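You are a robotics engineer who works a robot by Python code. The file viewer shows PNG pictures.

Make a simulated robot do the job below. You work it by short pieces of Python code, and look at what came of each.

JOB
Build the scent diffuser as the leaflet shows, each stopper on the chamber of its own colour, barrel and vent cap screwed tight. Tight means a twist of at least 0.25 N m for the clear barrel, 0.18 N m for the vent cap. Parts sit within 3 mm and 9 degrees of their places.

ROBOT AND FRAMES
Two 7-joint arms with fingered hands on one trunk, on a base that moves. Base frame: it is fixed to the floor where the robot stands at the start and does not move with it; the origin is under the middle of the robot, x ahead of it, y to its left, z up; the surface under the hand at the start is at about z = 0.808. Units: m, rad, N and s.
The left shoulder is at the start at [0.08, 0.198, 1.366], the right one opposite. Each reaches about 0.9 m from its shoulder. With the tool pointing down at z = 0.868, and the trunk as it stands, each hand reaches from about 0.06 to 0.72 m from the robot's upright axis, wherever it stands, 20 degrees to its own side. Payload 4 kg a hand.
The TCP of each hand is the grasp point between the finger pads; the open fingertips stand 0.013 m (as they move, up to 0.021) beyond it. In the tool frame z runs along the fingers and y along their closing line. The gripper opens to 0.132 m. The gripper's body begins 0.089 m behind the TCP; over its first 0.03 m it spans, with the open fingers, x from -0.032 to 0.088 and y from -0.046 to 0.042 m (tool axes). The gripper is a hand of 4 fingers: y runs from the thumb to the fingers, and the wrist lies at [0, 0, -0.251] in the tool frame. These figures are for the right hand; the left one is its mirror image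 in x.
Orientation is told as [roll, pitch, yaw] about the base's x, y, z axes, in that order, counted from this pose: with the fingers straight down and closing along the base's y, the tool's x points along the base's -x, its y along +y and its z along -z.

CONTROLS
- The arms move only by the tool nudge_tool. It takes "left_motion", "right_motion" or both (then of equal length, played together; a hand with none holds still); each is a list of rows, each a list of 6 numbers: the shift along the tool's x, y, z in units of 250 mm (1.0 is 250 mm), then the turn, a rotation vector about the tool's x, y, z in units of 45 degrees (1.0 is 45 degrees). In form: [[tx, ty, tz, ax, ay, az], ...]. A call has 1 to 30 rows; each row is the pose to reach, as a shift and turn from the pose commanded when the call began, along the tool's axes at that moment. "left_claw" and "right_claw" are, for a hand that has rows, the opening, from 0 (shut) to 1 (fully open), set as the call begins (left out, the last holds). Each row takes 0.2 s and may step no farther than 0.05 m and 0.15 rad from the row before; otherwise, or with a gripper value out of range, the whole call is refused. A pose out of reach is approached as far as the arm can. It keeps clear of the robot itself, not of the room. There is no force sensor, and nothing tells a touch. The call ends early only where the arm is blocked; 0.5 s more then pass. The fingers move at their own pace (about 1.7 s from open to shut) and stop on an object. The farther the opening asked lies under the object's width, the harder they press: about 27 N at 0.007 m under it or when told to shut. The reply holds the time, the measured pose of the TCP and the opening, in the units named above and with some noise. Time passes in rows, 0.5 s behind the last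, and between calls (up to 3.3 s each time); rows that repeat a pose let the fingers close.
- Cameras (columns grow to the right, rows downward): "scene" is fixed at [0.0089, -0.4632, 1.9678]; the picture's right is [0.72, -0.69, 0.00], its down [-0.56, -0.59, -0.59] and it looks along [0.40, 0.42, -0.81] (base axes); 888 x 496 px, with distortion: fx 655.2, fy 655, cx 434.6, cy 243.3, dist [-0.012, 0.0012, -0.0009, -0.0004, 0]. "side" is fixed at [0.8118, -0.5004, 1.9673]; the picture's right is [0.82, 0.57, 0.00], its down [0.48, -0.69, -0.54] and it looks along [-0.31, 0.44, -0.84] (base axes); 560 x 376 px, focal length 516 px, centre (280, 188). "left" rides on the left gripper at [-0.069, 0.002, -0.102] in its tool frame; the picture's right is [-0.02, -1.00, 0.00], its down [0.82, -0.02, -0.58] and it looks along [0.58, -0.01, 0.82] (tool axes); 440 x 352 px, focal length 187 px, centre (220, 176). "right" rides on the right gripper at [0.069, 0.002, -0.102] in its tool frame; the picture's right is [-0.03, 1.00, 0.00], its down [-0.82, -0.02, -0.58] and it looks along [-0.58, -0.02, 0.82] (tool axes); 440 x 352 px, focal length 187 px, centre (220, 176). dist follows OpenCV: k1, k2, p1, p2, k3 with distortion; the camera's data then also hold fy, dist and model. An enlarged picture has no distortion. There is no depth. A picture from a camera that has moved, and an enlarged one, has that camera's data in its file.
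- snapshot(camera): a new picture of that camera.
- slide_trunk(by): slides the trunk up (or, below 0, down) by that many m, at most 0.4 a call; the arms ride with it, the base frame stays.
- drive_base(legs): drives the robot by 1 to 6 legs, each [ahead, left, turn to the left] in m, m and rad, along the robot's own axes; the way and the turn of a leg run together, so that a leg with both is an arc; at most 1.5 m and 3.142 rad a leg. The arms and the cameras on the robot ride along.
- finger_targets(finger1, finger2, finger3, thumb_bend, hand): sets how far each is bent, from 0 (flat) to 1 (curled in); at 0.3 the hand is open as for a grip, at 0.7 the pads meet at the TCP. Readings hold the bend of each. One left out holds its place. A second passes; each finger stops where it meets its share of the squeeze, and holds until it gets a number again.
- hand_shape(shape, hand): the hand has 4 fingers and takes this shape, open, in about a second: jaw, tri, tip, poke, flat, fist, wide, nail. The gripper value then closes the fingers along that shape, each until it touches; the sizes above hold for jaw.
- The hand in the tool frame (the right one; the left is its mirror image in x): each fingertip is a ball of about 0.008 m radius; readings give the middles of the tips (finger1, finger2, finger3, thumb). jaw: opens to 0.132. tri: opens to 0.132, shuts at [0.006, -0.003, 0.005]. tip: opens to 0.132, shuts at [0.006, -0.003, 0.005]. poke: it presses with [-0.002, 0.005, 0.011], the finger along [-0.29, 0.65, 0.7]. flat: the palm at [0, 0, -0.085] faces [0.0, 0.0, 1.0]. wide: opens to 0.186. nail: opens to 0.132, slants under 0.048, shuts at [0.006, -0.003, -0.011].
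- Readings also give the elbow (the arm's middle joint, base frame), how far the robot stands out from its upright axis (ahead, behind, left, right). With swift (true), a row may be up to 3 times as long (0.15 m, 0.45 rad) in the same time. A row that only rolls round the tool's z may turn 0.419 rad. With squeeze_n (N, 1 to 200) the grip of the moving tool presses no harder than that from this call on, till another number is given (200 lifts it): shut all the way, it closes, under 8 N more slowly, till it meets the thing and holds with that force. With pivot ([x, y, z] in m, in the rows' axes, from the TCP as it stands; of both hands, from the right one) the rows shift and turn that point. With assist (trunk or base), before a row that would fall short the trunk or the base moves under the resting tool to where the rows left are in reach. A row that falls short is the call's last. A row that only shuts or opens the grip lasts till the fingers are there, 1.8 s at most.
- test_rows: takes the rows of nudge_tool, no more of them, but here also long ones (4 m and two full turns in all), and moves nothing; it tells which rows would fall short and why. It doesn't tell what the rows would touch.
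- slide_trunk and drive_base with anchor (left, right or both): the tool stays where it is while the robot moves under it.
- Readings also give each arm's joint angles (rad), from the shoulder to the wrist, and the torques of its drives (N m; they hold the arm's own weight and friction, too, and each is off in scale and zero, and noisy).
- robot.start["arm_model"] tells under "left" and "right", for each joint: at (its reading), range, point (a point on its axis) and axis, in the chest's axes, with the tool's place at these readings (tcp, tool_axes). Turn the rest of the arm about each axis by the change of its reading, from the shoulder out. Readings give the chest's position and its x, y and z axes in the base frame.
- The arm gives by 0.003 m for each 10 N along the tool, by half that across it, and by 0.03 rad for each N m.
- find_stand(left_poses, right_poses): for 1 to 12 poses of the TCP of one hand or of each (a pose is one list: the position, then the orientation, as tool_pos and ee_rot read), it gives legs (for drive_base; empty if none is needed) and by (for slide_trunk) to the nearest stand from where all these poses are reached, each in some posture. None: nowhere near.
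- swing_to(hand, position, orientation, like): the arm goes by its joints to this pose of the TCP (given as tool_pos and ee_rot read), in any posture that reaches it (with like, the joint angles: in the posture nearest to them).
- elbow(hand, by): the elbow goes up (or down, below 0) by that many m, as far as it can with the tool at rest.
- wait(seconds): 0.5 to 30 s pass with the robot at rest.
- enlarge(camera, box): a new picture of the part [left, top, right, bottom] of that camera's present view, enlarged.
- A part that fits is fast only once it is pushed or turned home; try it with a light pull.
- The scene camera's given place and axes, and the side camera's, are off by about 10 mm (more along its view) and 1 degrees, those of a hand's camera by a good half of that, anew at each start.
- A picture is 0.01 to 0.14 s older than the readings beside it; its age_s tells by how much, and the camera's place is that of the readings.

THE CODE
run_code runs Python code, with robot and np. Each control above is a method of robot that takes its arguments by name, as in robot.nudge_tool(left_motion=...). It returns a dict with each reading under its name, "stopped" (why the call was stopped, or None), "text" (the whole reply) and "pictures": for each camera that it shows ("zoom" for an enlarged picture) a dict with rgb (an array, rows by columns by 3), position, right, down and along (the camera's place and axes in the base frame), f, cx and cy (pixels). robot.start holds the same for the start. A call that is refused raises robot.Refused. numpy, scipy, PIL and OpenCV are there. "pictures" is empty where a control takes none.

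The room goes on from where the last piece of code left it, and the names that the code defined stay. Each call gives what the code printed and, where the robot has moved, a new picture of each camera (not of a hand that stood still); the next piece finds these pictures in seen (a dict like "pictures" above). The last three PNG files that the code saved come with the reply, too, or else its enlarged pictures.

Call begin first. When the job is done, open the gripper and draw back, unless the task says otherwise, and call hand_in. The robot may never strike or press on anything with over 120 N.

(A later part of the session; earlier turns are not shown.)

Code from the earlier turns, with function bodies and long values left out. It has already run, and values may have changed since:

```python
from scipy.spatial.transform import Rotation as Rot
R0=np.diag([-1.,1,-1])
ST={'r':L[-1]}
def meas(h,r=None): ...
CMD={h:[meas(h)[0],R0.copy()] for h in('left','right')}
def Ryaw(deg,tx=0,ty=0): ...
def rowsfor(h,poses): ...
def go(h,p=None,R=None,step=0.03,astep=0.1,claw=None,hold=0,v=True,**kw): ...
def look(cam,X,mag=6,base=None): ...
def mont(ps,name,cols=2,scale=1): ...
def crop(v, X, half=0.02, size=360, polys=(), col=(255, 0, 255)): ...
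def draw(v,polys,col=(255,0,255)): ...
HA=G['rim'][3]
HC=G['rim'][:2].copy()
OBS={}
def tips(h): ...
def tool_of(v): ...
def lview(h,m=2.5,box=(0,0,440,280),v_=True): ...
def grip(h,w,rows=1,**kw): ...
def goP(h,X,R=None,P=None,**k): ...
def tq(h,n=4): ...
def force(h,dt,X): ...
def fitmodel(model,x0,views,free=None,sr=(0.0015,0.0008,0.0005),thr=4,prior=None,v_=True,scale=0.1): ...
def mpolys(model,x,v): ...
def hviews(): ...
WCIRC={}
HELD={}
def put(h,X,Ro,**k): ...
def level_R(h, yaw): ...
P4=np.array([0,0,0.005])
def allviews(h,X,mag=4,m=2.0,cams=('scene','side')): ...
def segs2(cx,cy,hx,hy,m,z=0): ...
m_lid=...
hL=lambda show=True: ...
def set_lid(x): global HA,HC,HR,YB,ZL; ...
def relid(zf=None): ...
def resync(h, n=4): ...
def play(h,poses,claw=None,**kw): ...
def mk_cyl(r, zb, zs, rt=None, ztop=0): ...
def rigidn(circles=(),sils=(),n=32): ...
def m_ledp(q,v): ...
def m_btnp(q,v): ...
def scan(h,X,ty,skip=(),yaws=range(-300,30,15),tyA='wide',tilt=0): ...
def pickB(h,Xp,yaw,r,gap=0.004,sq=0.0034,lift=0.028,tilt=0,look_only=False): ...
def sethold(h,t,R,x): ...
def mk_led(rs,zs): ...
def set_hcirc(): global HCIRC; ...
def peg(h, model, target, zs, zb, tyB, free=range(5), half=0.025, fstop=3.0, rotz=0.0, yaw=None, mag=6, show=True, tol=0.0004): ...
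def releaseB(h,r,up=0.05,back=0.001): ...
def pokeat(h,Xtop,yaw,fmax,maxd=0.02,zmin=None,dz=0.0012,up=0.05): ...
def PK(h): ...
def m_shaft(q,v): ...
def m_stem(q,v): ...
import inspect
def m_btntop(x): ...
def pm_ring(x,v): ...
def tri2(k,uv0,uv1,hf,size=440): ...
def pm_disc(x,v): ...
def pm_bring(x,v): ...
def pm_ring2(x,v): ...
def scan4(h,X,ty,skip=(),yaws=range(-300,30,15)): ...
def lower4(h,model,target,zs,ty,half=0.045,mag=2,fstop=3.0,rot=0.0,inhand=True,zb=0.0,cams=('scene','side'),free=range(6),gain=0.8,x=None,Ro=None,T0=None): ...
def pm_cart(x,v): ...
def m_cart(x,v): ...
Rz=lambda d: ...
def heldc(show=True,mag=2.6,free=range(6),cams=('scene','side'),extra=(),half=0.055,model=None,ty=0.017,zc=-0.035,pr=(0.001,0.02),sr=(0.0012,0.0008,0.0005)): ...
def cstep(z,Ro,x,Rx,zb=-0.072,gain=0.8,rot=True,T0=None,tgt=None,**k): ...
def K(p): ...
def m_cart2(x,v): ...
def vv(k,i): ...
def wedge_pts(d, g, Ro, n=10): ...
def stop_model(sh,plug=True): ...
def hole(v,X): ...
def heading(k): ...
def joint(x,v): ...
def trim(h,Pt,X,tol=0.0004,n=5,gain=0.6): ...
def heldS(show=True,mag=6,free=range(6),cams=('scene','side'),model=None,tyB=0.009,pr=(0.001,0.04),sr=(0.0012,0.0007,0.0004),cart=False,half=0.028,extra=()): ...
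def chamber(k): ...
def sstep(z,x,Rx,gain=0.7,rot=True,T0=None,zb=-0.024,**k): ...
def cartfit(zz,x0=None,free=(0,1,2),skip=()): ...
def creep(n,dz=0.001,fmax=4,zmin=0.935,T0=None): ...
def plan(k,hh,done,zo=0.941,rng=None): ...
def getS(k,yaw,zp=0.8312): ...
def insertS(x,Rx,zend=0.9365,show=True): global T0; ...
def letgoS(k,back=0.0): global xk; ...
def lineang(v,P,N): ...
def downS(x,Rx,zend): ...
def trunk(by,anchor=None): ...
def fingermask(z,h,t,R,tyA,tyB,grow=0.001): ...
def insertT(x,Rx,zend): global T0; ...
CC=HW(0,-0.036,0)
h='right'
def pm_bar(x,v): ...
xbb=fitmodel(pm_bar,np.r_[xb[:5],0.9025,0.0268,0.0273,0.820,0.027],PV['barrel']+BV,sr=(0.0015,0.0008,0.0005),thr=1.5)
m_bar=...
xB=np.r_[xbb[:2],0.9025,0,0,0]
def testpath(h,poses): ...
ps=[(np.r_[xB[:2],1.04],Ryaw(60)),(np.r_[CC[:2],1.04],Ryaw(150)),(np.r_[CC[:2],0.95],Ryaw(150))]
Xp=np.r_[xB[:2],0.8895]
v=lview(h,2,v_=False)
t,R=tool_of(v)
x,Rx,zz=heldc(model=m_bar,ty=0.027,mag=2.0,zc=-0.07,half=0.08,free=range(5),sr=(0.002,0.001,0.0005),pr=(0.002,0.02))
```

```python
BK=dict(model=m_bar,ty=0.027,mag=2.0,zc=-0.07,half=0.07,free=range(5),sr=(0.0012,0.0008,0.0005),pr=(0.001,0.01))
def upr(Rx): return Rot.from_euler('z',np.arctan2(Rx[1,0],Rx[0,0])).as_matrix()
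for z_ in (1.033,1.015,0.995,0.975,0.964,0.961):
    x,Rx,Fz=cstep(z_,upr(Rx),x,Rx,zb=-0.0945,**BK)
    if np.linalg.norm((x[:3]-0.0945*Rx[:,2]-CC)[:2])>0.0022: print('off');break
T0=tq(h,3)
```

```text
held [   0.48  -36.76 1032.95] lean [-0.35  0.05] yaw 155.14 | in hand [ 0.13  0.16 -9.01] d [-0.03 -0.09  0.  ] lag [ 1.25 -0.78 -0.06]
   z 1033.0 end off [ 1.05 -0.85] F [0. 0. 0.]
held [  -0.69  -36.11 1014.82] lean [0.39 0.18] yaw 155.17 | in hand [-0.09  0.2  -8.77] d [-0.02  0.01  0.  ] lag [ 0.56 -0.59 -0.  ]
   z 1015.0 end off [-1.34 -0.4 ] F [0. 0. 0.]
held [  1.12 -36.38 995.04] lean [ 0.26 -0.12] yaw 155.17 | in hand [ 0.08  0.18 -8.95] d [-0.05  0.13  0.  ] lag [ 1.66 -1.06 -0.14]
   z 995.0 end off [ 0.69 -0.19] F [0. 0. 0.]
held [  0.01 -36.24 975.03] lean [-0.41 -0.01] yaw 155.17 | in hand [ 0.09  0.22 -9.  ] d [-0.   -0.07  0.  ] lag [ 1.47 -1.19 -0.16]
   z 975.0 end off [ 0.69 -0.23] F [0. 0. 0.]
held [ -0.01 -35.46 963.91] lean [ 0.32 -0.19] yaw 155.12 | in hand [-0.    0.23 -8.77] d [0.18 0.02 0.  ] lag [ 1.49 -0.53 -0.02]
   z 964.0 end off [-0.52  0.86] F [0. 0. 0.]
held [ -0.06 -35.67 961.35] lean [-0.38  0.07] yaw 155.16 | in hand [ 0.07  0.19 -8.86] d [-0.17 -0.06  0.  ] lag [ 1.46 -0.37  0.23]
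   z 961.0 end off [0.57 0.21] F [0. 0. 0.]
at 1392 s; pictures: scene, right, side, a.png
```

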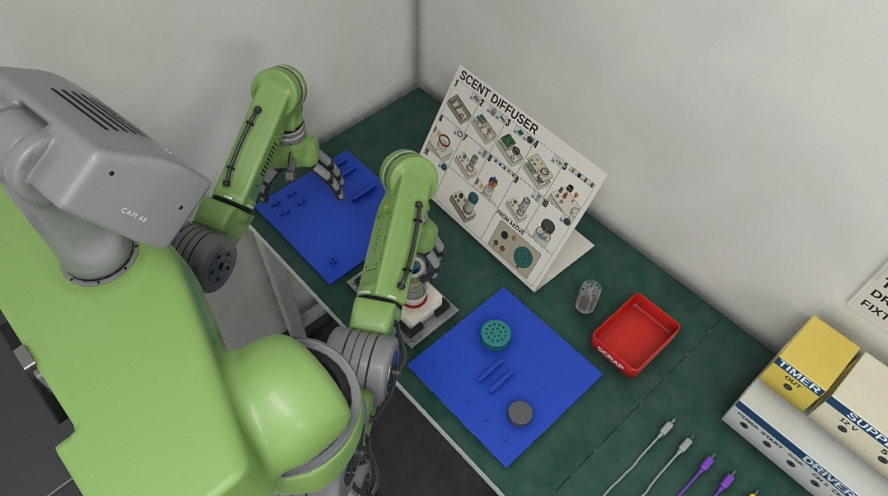

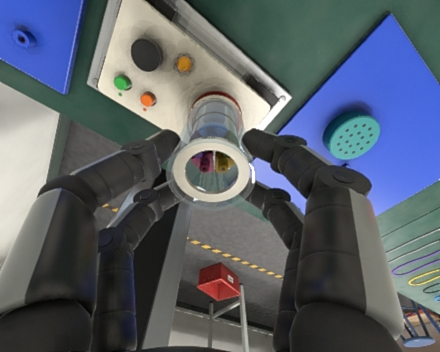

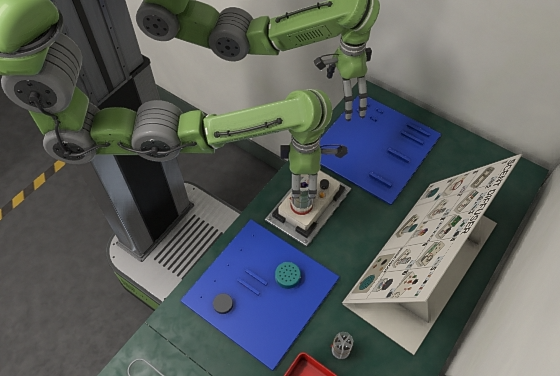

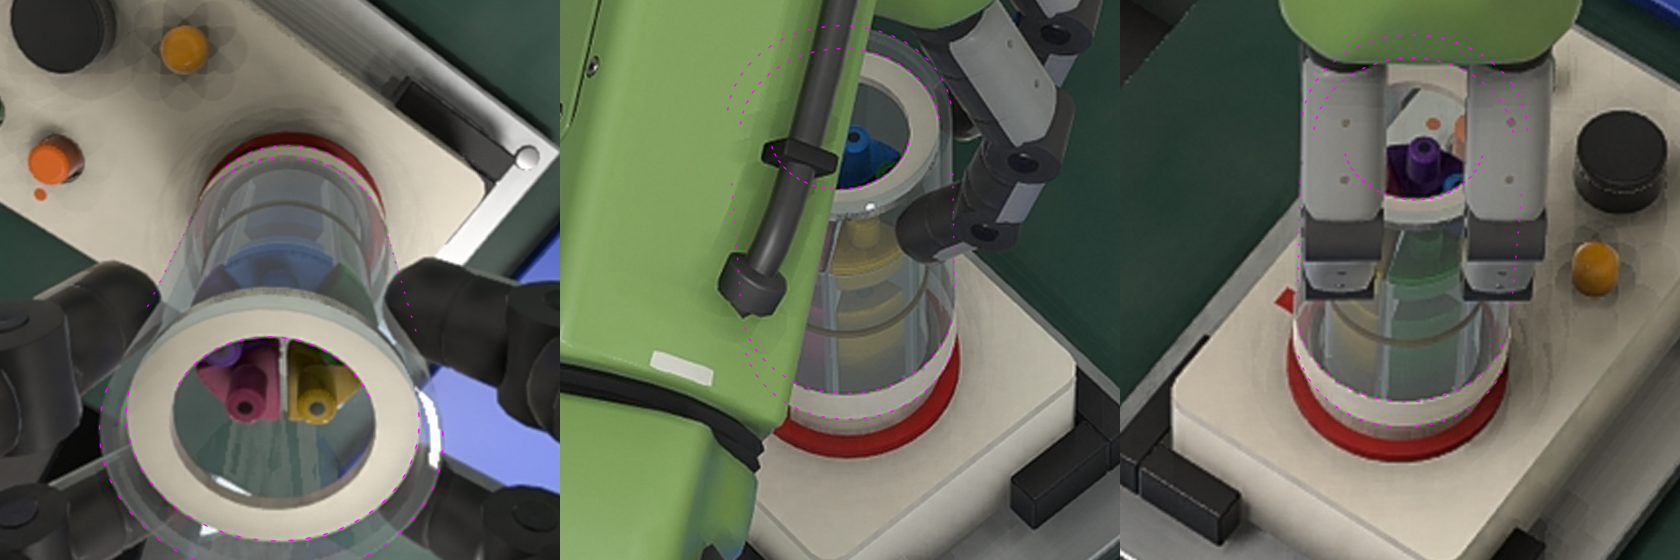

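```python
for i in range(3):
    x,Rx,Fz=cstep(0.9598,None,x,Rx,zb=-0.0945,rot=False,gain=0.6,T0=T0,**BK)
    if np.linalg.norm((x[:3]-0.0945*Rx[:,2]-CC)[:2])<0.00035: break
for z_ in (0.958,0.9565,0.955,0.9535,0.952,0.9505,0.949):
    x,Rx,Fz=cstep(z_,None,x,Rx,zb=-0.0945,rot=False,gain=0.3,T0=T0,**BK)
    if Fz[2]<-2.0: print('contact');break
```

```text
held [ -0.06 -36.25 959.45] lean [-0.21  0.03] yaw 155.14 | in hand [ 0.13  0.28 -8.96] d [0.04 0.07 0.  ] lag [ 1.67 -0.78 -0.22]
   z 959.8 end off [ 0.28 -0.3 ] F [-0.2 -0.4  0.3]
held [ -0.14 -36.34 959.43] lean [-0.28 -0.07] yaw 155.13 | in hand [ 0.1   0.28 -8.89] d [ 0.07 -0.04  0.  ] lag [ 1.78 -1.04 -0.52]
   z 959.8 end off [ 0.32 -0.23] F [-0.2 -0.2  0.1]
held [ -0.75 -35.18 960.54] lean [-0.39  0.09] yaw 155.14 | in hand [ 0.07  0.14 -8.88] d [-0.14 -0.07  0.  ] lag [ 1.5  -0.1   0.23]
   z 959.8 end off [-0.09  0.69] F [-0.2 -0.1  0.1]
held [ -0.67 -35.98 958.01] lean [-0.18  0.02] yaw 155.14 | in hand [ 0.1   0.26 -8.92] d [0.08 0.08 0.  ] lag [ 1.42 -0.62  0.2 ]
   z 958.0 end off [-0.37 -0.01] F [-0.1 -0.1  0.4]
held [ -0.6  -35.64 955.97] lean [-0.38  0.02] yaw 155.13 | in hand [ 0.04  0.19 -8.8 ] d [ 0.01 -0.12  0.  ] lag [ 1.48 -0.3  -0.2 ]
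   z 956.5 end off [0.03 0.34] F [-0.2 -0.3  0.3]
held [ -1.16 -35.93 955.12] lean [-0.66  0.07] yaw 155.15 | in hand [ 0.05  0.14 -8.91] d [-0.05 -0.16  0.  ] lag [ 0.97 -0.54 -0.19]
   z 955.0 end off [-0.08 -0.03] F [-0.3 -0.2 -0. ]
held [ -0.36 -35.72 953.99] lean [-0.05  0.03] yaw 155.08 | in hand [ 0.14  0.3  -8.99] d [0.09 0.48 0.  ] lag [ 1.57 -0.26  0.22]
   z 953.5 end off [-0.28  0.24] F [0.1 0.1 0.2]
held [ -0.42 -35.74 953.89] lean [-0.14 -0.03] yaw 155.08 | in hand [ 0.13  0.3  -9.43] d [ 0.01 -0.    0.  ] lag [ 1.44 -0.2   1.68]
   z 952.0 end off [-0.18  0.31] F [ 0.  -0.1 -2.6]
contact
at 1403 s; pictures: scene, right, side, a.png
```

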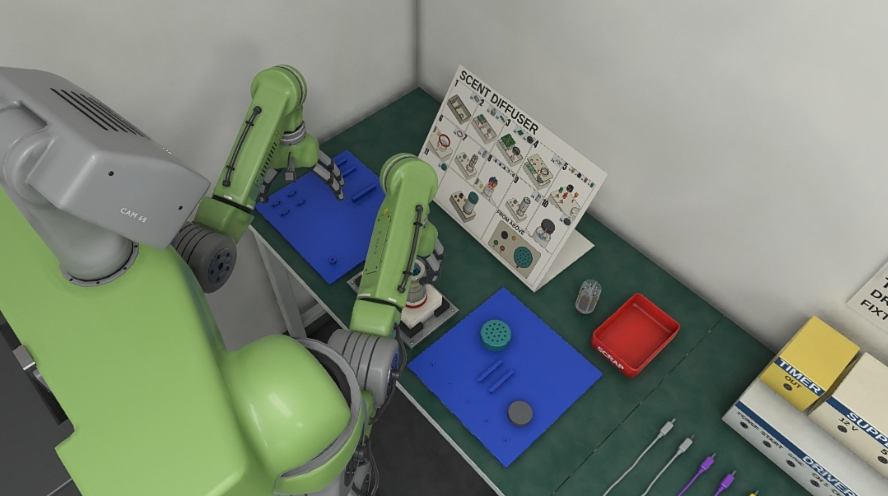

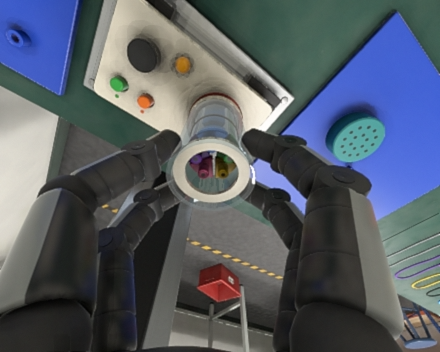

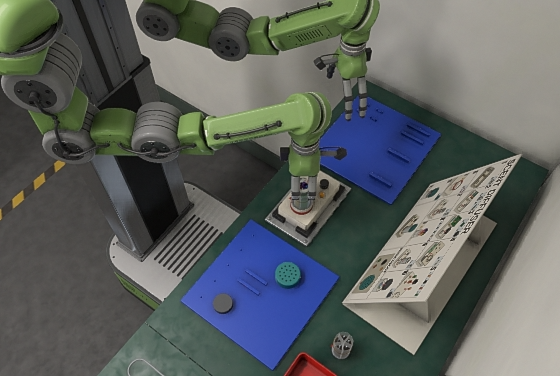

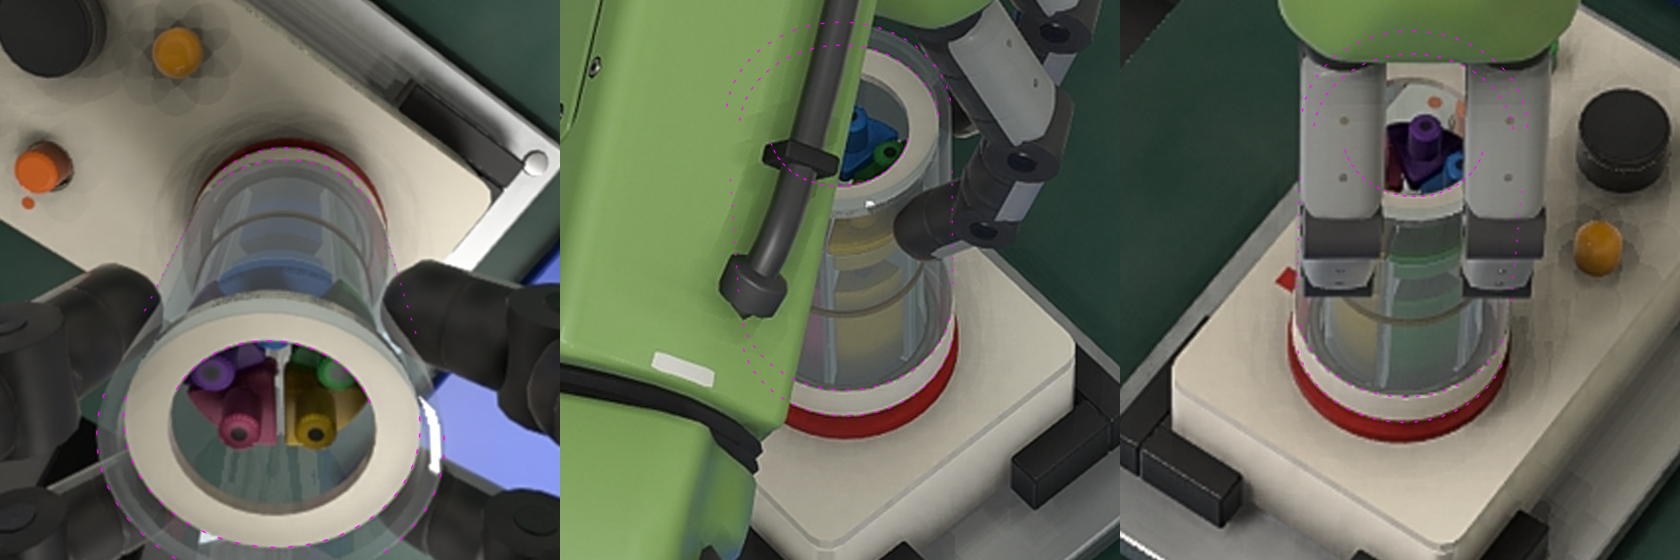

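```python
def yaw_of(h): 
    R=CMD[h][1]@R0.T;return np.degrees(np.arctan2(R[1,0],R[0,0]))
def turn(d,dz=0.0,dxy=(0,0),hold=0):
    Pt,Rt=HELD[h];p,R=CMD[h];Rn=Rz(d)@R;X=p+R@Pt+np.r_[dxy,dz]
    go(h,X-Rn@Pt,Rn,astep=0.06,step=0.002,hold=hold,v=False)
def t7(): return ST['r'][h+'_joint torques'][6]
TURN=[0.0];LOG=[]
def screw(n,d=-6,pitch=0.003,lim=0.15,base=None):
    out=[]
    for i in range(n):
        if ST['r'][h+'_joint angles'][6]>2.85: out.append('wrist end');break
        turn(d,pitch*d/360);TURN[0]+=d;tt=t7()-base
        Fz=force(h,np.array(ST['r'][h+'_joint torques'])-T0,meas(h)[0]);LOG.append((TURN[0],tt,*Fz))
        out.append('%.0f:%.3f(%.0f)'%(TURN[0],tt,Fz[2]))
        if abs(tt)>lim: out.append('LIMIT');break
    print(' '.join(out));return out[-1]
b7=T0[6];print(b7,t7(),ST['r'][h+'_joint angles'])
for j in range(2):
    r_=screw(8,base=b7)
    x,Rx,zz=heldc(**BK);print(np.round(force(h,tq(h,2)-T0,x),1))
    if r_ in('LIMIT','wrist end'): break
```

```text
-0.23666666666666666 -0.28 [-0.609, -0.017, 1.356, 0.545, 2.231, 2.4, -2.482]
-6:0.067(-2) -12:0.077(-2) -18:0.017(-3) -24:0.027(-2) -30:0.037(-3) -36:0.027(-2) -42:-0.023(-2) -48:-0.023(-3)
held [ -0.66 -35.93 953.17] lean [-0.2   0.03] yaw 106.83 | in hand [-0.34  0.34 -9.16] d [-0.17 -0.17  0.  ] lag [ 1.65 -0.47  1.62]
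[-0.1 -0.4 -3.2]
-54:0.037(-4) -60:0.027(-3) -66:0.037(-2) -72:0.067(-4) -78:-0.003(-2) -84:0.037(-2) -90:0.047(-2) -96:0.007(-2)
held [ -0.29 -35.72 953.16] lean [0.59 0.23] yaw 58.97 | in hand [-0.03  0.24 -9.31] d [0.12 0.71 0.  ] lag [ 1.77 -0.08  1.86]
[-1.4 -1.5 -1.8]
at 1419 s; pictures: scene, right, side, a.png
```

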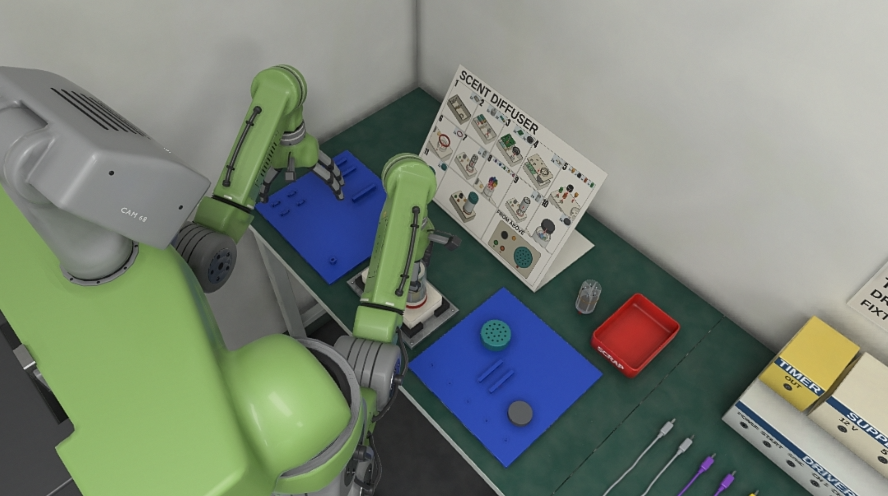

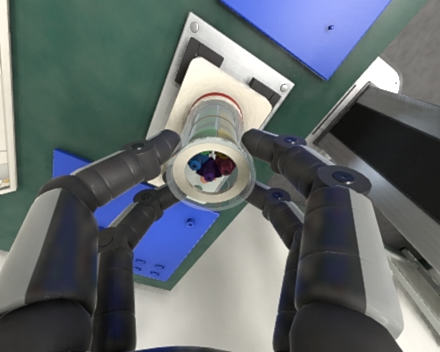

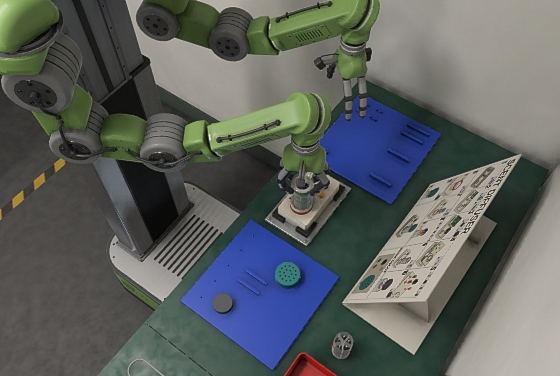

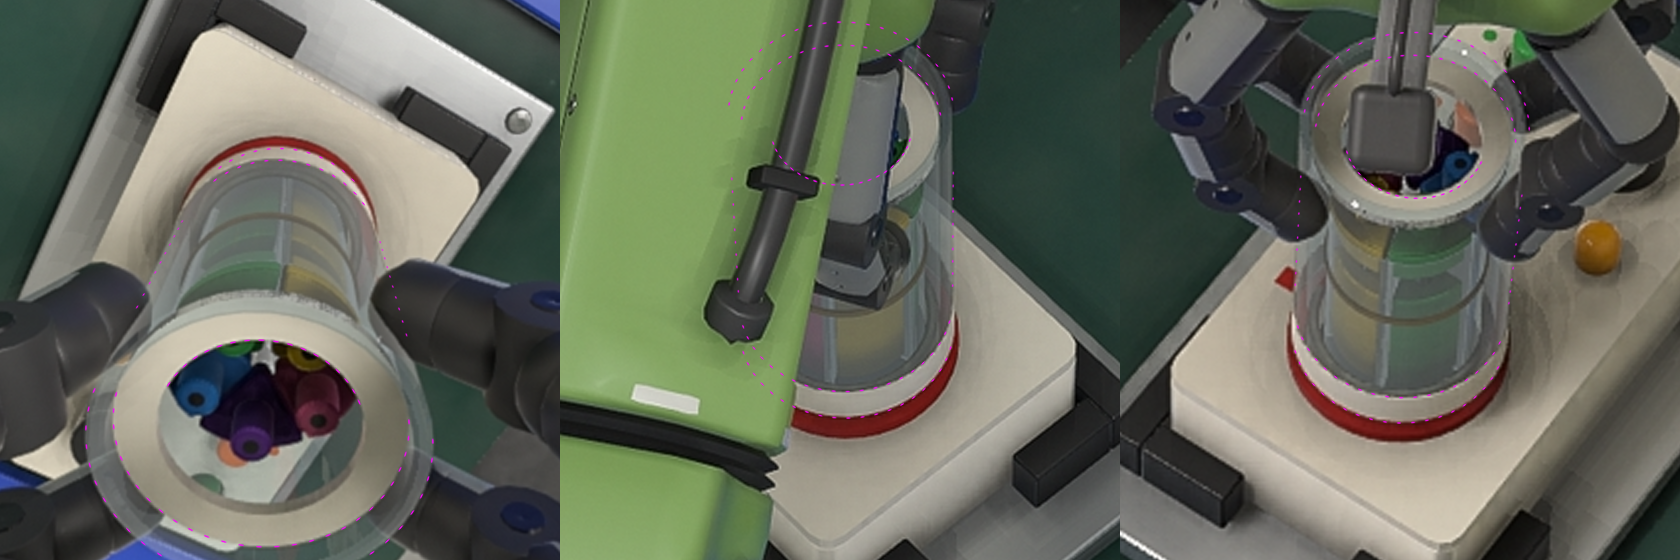

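```python
for j in range(4):
    r_=screw(9,base=b7)
    x,Rx,zz=heldc(**BK);Fz=force(h,tq(h,2)-T0,x);print(np.round(Fz,1),ST['r'][h+'_joint angles'])
    if r_ in('LIMIT','wrist end'): break
    dxy=-0.00015*np.sign(Fz[:2])*np.maximum(np.abs(Fz[:2])-1,0)
    if np.abs(dxy).max()>0.0001: turn(0,0,dxy)
```

```text
-102:0.057(-3) -108:0.007(-1) -114:0.017(-2) -120:0.017(-2) -126:-0.003(-3) -132:0.007(-2) -138:0.067(-2) -144:0.037(-3) -150:-0.023(-2)
held [ -0.46 -36.2  953.18] lean [0.25 0.02] yaw 5.04 | in hand [  0.33   0.41 -10.19] d [-0.62 -0.09  0.  ] lag [ 1.88 -0.27  1.45]
[-1.7 -1.8 -2.3] [-0.607, 0.082, 0.96, 0.96, 2.033, 2.655, -0.065]
-156:0.037(-3) -162:0.067(-1) -168:-0.013(-2) -174:0.087(-0) -180:0.057(-1) -186:0.027(-2) -192:-0.053(-2) -198:0.047(-1) -204:-0.023(0)
held [ -0.9  -35.98 952.61] lean [-0.04 -0.08] yaw -48.78 | in hand [ 0.26  0.47 -9.92] d [-0.05 -0.34  0.  ] lag [ 1.26 -0.25  1.61]
[-0.5 -0.9 -0. ] [-0.609, 0.122, 0.829, 1.052, 2.019, 2.667, 0.866]
-210:0.017(-2) -216:-0.023(-0) -222:0.057(-0) -228:-0.003(1) -234:0.077(-0) -240:0.007(0) -246:-0.003(-0) -252:-0.023(1) -258:0.017(-1)
held [ -0.83 -35.72 952.53] lean [ 0.   -0.03] yaw -103.13 | in hand [ 0.24  0.37 -9.85] d [0.11 0.09 0.  ] lag [1.38 0.11 2.05]
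[-0.7  0.6 -0.4] [-0.613, 0.175, 0.674, 1.162, 1.997, 2.69, 1.796]
-264:-0.003(0) -270:-0.033(0) -276:0.007(-1) -282:0.007(-1) -288:0.037(-0) -294:-0.003(0) -300:0.047(-1) -306:-0.043(-1) -312:-0.003(-1)
held [ -1.12 -35.96 951.74] lean [-0.21  0.01] yaw -157.06 | in hand [ 0.26 -0.41 -8.95] d [0.05 0.   0.  ] lag [ 1.9  -0.22  2.6 ]
[ 0.  -0.7 -1.4] [-0.611, 0.253, 0.483, 1.304, 1.916, 2.782, 2.655]
at 1454 s; pictures: scene, right, side, a.png
```

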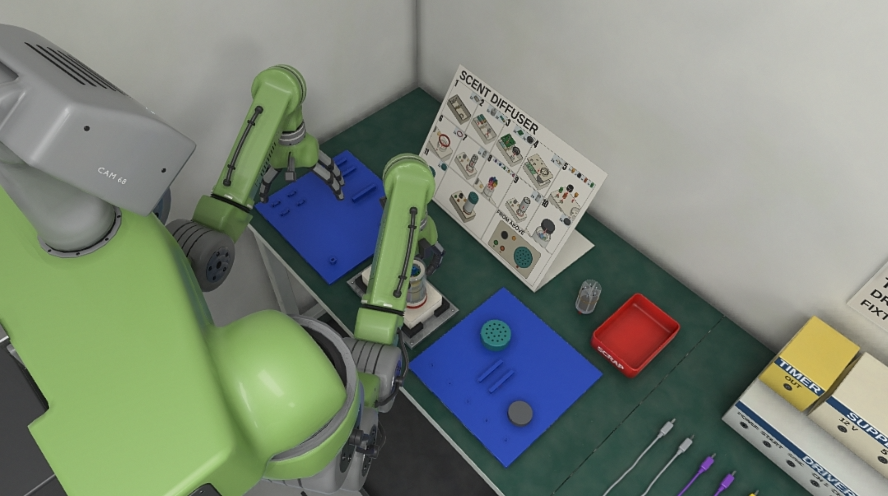

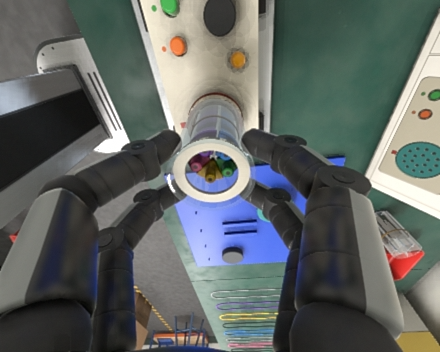

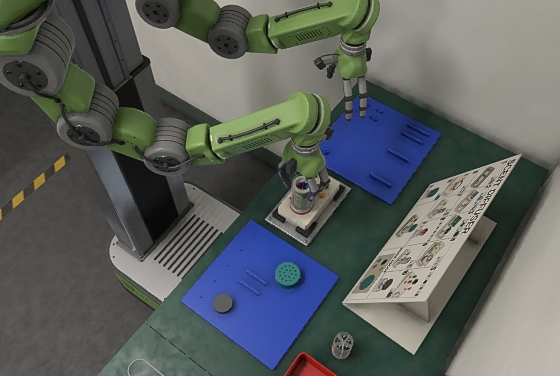

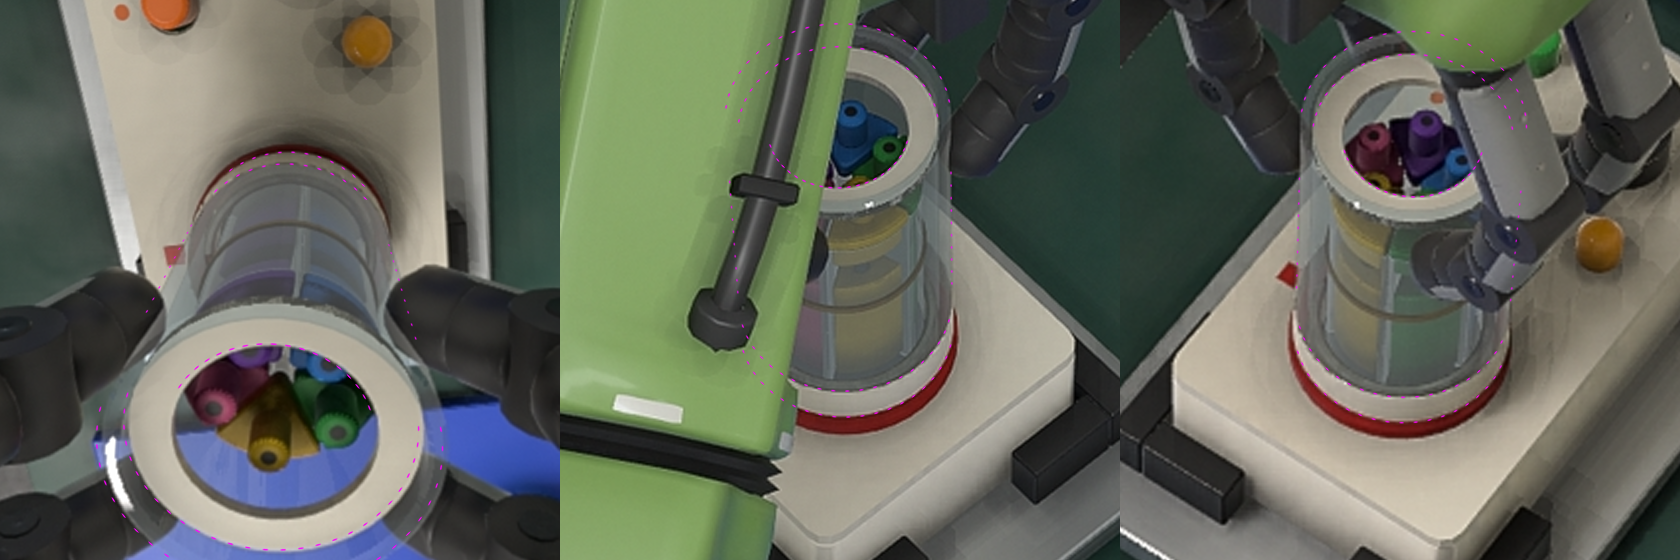

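```python
grip(h,0.072,rows=5)
print(yaw_of(h))
Pc=np.r_[CC[:2],0.9425]
def unwind(y0,y1,P):
    n=int(np.ceil(abs(y1-y0)/80))
    for i in range(1,n+1): go(h,P,Ryaw(y0+(y1-y0)*i/n),astep=0.14,v=False)
    go(h,hold=1)
unwind(-97,215,Pc)
def meas_free(model,x0,ty=0.044,zc=-0.045,half=0.07,free=range(5),mag=2.0,sr=(0.0015,0.0008,0.0005)):
    v,(t,R),zz=allviews(h,x0[:3]+[0,0,zc],mag)
    if mag<=2: zz=[zz[0]]+[look(c,x0[:3]+[0,0,zc],6) for c in('scene','side')]
    for z in zz: fingermask(z,h,t,R,ty,ty)
    y=fitmodel(model,x0,zz,free=free,sr=sr,thr=2,v_=False,prior=[0.002]*3+[0.02]*3)
    y2=fitmodel(model,y,zz[1:],free=free,sr=sr[1:],thr=2,v_=False,prior=[0.001]*3+[0.01]*3)
    print('all',np.round(y[:3]*1e3,2),np.round(np.degrees(y[3:5]),2),'fixed',np.round(y2[:3]*1e3,2),np.round(np.degrees(y2[3:5]),2),'tool lag',np.round((t-CMD[h][0])*1e3,2))
    mont([draw(crop(z,x0[:3]+[0,0,zc],half,600),mpolys(model,y,z)) for z in zz],'a.png',3)
    return y,t,R
xB2,t,R=meas_free(m_bar,np.r_[CC[:2]-[0.0007,0],0.952,0,0,0])
```

```text
tips [[18.0, 43.8, 4.9], [-18.5, 43.5, 5.1], [-18.7, -43.7, 5.0], [17.9, -45.0, 5.4]] w 0.0714
-97.0053909049752
right p [0.4697 0.0725 0.9461] err mm [ 1.  -0.   3.6] rot err mrad [ 2. -2. -1.] w 0.0714 q [-0.61 -0.04  1.31  0.49  2.37  2.19 -2.35]
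all [468.03  72.41 951.3 ] [0.28 0.12] fixed [467.57  72.54 951.77] [ 0.02 -0.21] tool lag [1.67 0.22 2.38]
at 1467 s; pictures: scene, right, side, a.png
```

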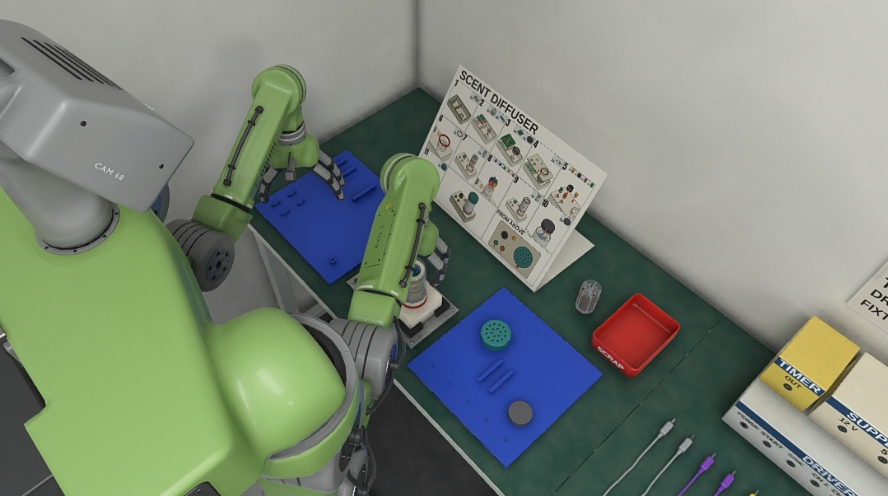

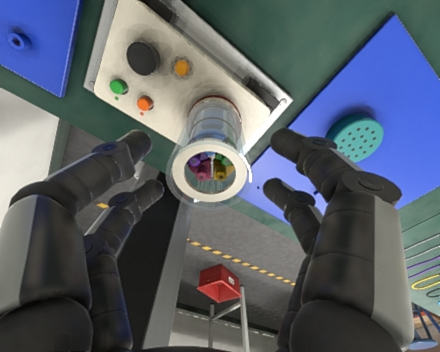

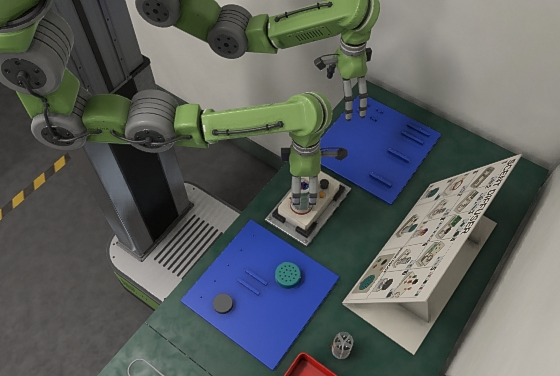

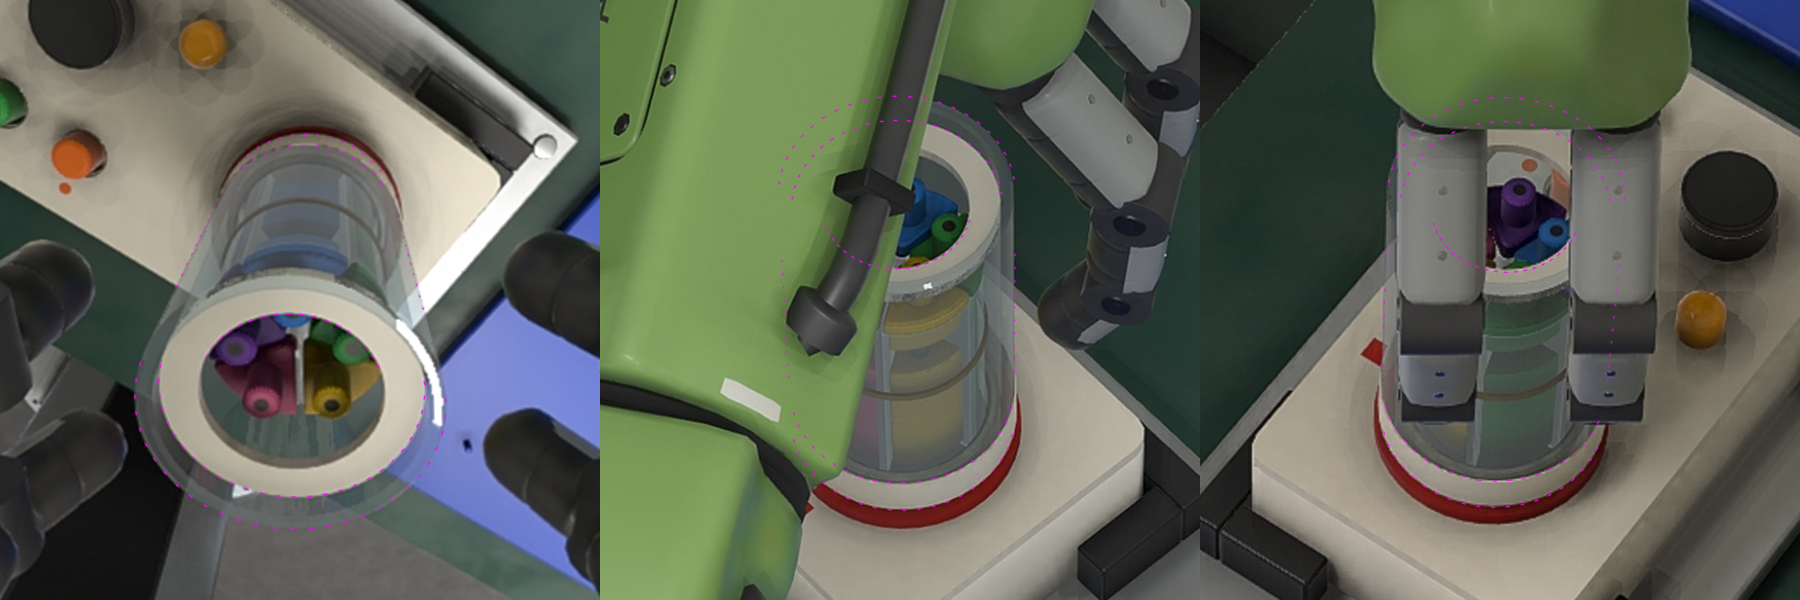

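```python
def regrip(xo,dzg,w,sq,push=0.0007):
    global T0,b7
    v,t,R=trim(h,P4,xo[:3]+[0,0,dzg],tol=0.0004,n=4,gain=0.7)
    T0=tq(h,8);b7=T0[6]
    grip(h,w,rows=6,squeeze_n=sq)
    v=lview(h,2,v_=False);t,R=tool_of(v);sethold(h,t,R,np.r_[xo[:3],0,0,0]);print('in hand',np.round(HELD[h][0]*1e3,2),'b7',b7)
    go(h,CMD[h][0]+[0,0,-push],hold=1,v=False);T=tq(h,4);print('after grip',np.round(force(h,T-T0,xo),1),round(T[6]-b7,3))
regrip(np.r_[0.4678,0.0725,0.9516],-0.014,0.030,20)
for j in range(6):
    r_=screw(8,base=b7,pitch=0.0027,lim=0.13)
    x,Rx,zz=heldc(**BK);Fz=force(h,tq(h,2)-T0,x);print(np.round(Fz,1),ST['r'][h+'_joint angles'][5:])
    if r_ in('LIMIT','wrist end'): break
    dxy=-0.00015*np.sign(Fz[:2])*np.maximum(np.abs(Fz[:2])-1,0)
    if np.abs(dxy).max()>0.0001: turn(0,0,dxy)
print('twist now',round(tq(h,6)[6]-b7,3))
```

```text
trim [-2.59 -0.29 -2.3 ]
 trim [-0.24 -0.3  -0.21]
tips [[18.2, 25.6, 4.4], [-17.8, 25.1, 3.7], [-18.1, -25.3, 3.8], [18.6, -25.0, 3.8]] w 0.0377
in hand [-0.05 -0.3  -9.44] b7 -0.25125
after grip [-0.1 -0.6  2.9] 0.034
-318:-0.019(3) -324:0.011(2) -330:0.051(3) -336:0.001(3) -342:0.011(3) -348:-0.009(3) -354:0.021(3) -360:-0.009(3)
held [ -0.5  -36.3  951.11] lean [-0.05 -0.29] yaw -48.09 | in hand [-0.2   0.07 -9.14] d [ 0.2  -0.41  0.  ] lag [1.74 0.02 2.14]
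[-0.6 -1.1  2.7] [2.283, -1.562]
-366:0.041(3) -372:0.031(2) -378:0.031(3) -384:0.021(2) -390:0.021(2) -396:0.001(3) -402:0.011(3) -408:0.021(3)
held [  0.07 -36.49 951.29] lean [0.13 0.11] yaw -96.05 | in hand [-0.18 -0.09 -8.93] d [0.17 0.46 0.  ] lag [ 2.18 -0.29  2.89]
[-0.7 -1.2  2.8] [2.375, -0.789]
-414:0.041(3) -420:0.001(3) -426:0.011(3) -432:0.031(2) -438:0.011(2) -444:0.011(3) -450:0.001(2) -456:0.031(2)
held [  0.46 -36.48 951.2 ] lean [0.38 0.23] yaw -143.93 | in hand [-0.21 -0.27 -8.93] d [-0.17  0.37  0.  ] lag [ 2.37 -0.26  3.16]
[ 0.2 -0.5  2.3] [2.47, -0.019]
-462:0.031(3) -468:0.081(2) -474:0.071(2) -480:0.001(2) -486:-0.009(3) -492:0.001(2) -498:0.031(2) -504:0.031(2)
held [ -0.93 -36.26 950.87] lean [-0.12 -0.02] yaw 167.96 | in hand [ 0.15  0.28 -9.09] d [-0.13 -0.38  0.  ] lag [ 1.52 -0.35  3.03]
[ 0.2 -0.7  2. ] [2.567, 0.744]
-510:0.011(2) -516:0.011(2) -522:0.011(2) -528:0.001(3) -534:0.011(2) -540:0.091(2) -546:0.041(2) -552:0.021(1)
held [ -0.79 -36.09 951.55] lean [-0.14  0.  ] yaw 120.08 | in hand [ 0.54  0.02 -9.37] d [ 0.29 -0.02  0.  ] lag [ 2.12 -0.12  3.79]
[ 0.4 -0.4  1.8] [2.672, 1.491]
-558:0.091(1) -564:0.021(1) -570:0.011(2) -576:0.011(2) -582:0.011(1) -588:0.051(2) -594:0.071(1) -600:0.011(1)
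held [ -0.86 -36.38 952.08] lean [-0.06 -0.17] yaw 71.82 | in hand [ 0.02  0.04 -8.97] d [0.35 0.26 0.  ] lag [1.89 0.11 5.08]
[ 0.8 -0.5  0.7] [2.78, 2.236]
twist now 0.051
at 1525 s; pictures: scene, right, side, a.png
```

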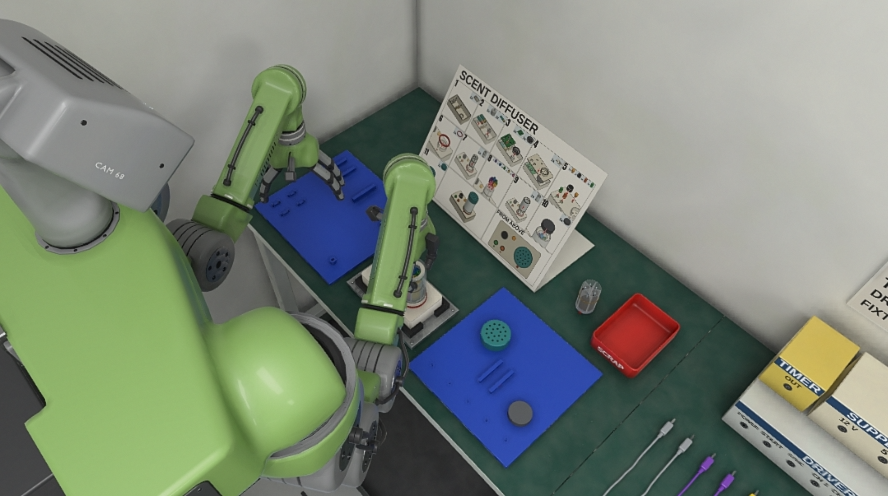

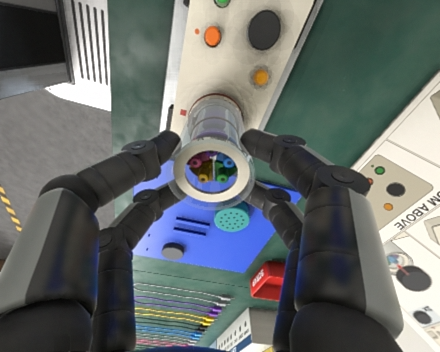

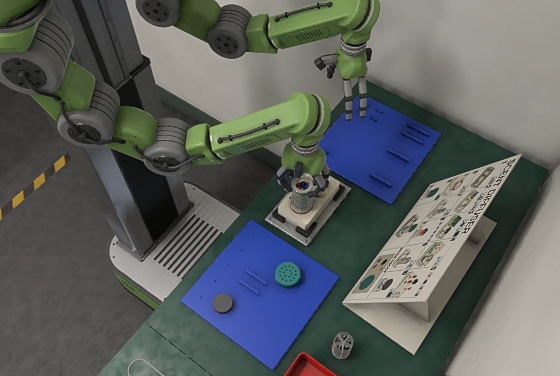

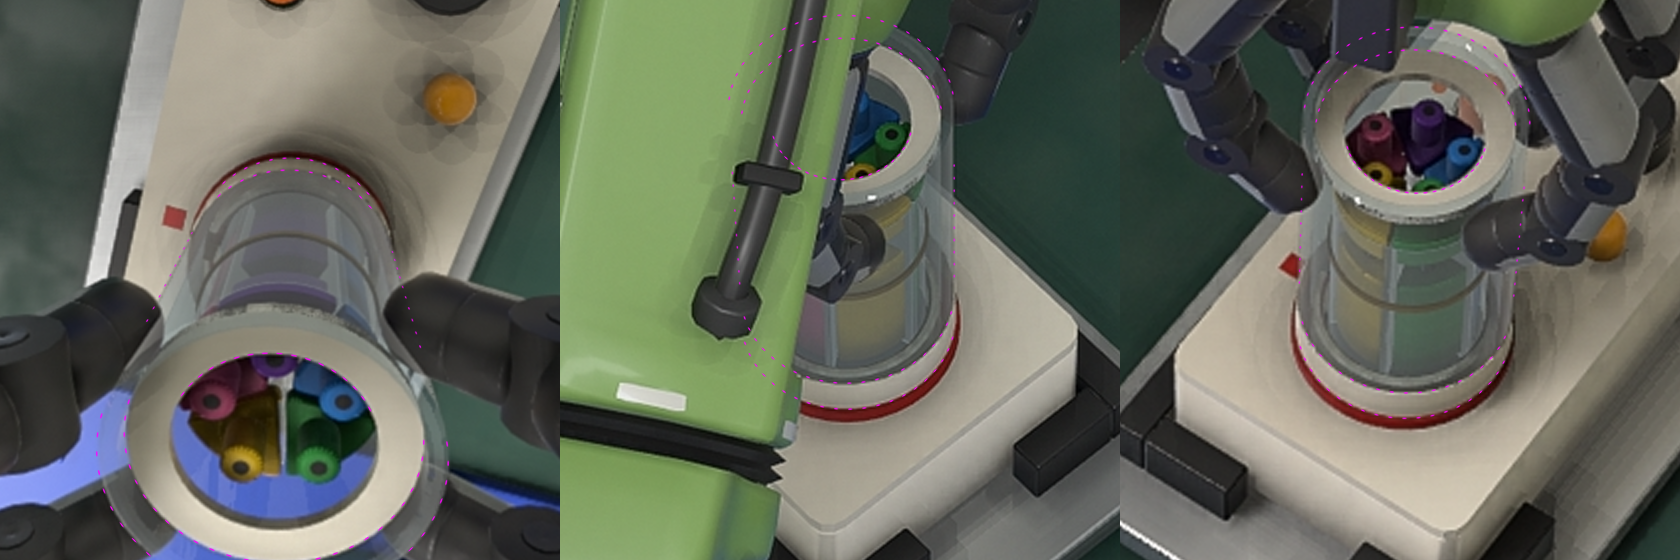

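```python
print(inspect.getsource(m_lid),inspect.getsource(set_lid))
zf=hviews();xl=fitmodel(m_lid,np.r_[HC,ZL+0.001,0,0,HA],zf,thr=3,sr=(0.002,0.001,0.0006))
mont([draw(z,mpolys(m_lid,xl,z)) for z in zf],'b.png',2)
print(ST['r']['chest position'])
for i in range(5):
    go(h,CMD[h][0]+[0,0,-0.001],step=0.001,hold=1,v=False);T=tq(h,3);print(np.round(force(h,T-T0,x),1),round(T[6]-b7,3),meas(h)[0][2])
    if force(h,T-T0,x)[2]<-2.5: break
x,Rx,zz=heldc(**BK)
zf=hviews();xl=fitmodel(m_lid,np.r_[HC,ZL,0,0,HA],zf,thr=3,sr=(0.002,0.001,0.0006))
```

```text
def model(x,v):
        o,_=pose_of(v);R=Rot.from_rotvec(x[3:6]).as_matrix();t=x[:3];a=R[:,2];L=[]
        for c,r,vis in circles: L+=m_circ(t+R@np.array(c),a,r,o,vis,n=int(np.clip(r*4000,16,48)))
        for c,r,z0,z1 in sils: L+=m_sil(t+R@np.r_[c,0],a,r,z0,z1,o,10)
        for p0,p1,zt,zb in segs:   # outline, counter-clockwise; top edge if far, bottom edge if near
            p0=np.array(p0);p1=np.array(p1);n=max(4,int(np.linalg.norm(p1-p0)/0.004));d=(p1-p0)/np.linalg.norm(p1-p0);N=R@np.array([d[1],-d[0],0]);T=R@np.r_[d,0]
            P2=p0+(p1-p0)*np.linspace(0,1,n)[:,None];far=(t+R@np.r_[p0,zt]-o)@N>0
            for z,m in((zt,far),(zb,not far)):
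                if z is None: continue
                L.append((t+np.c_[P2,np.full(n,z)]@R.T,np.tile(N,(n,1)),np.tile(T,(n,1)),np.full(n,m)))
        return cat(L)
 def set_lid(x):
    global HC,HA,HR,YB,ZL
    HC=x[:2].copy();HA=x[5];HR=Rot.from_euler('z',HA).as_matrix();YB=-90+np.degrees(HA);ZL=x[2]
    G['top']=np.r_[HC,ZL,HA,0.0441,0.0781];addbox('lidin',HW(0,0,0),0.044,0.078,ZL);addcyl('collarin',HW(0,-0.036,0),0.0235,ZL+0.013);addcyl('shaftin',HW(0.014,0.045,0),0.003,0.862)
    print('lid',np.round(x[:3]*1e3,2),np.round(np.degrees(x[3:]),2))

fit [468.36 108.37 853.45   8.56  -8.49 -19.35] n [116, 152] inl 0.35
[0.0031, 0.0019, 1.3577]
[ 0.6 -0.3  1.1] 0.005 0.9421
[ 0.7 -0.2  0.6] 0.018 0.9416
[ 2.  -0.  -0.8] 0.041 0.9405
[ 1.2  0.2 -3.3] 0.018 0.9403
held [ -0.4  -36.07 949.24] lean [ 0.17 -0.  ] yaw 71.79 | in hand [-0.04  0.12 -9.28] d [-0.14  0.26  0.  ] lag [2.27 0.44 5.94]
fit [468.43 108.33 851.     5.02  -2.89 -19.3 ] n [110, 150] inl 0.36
at 1533 s; pictures: scene, side, b.png, a.png
```

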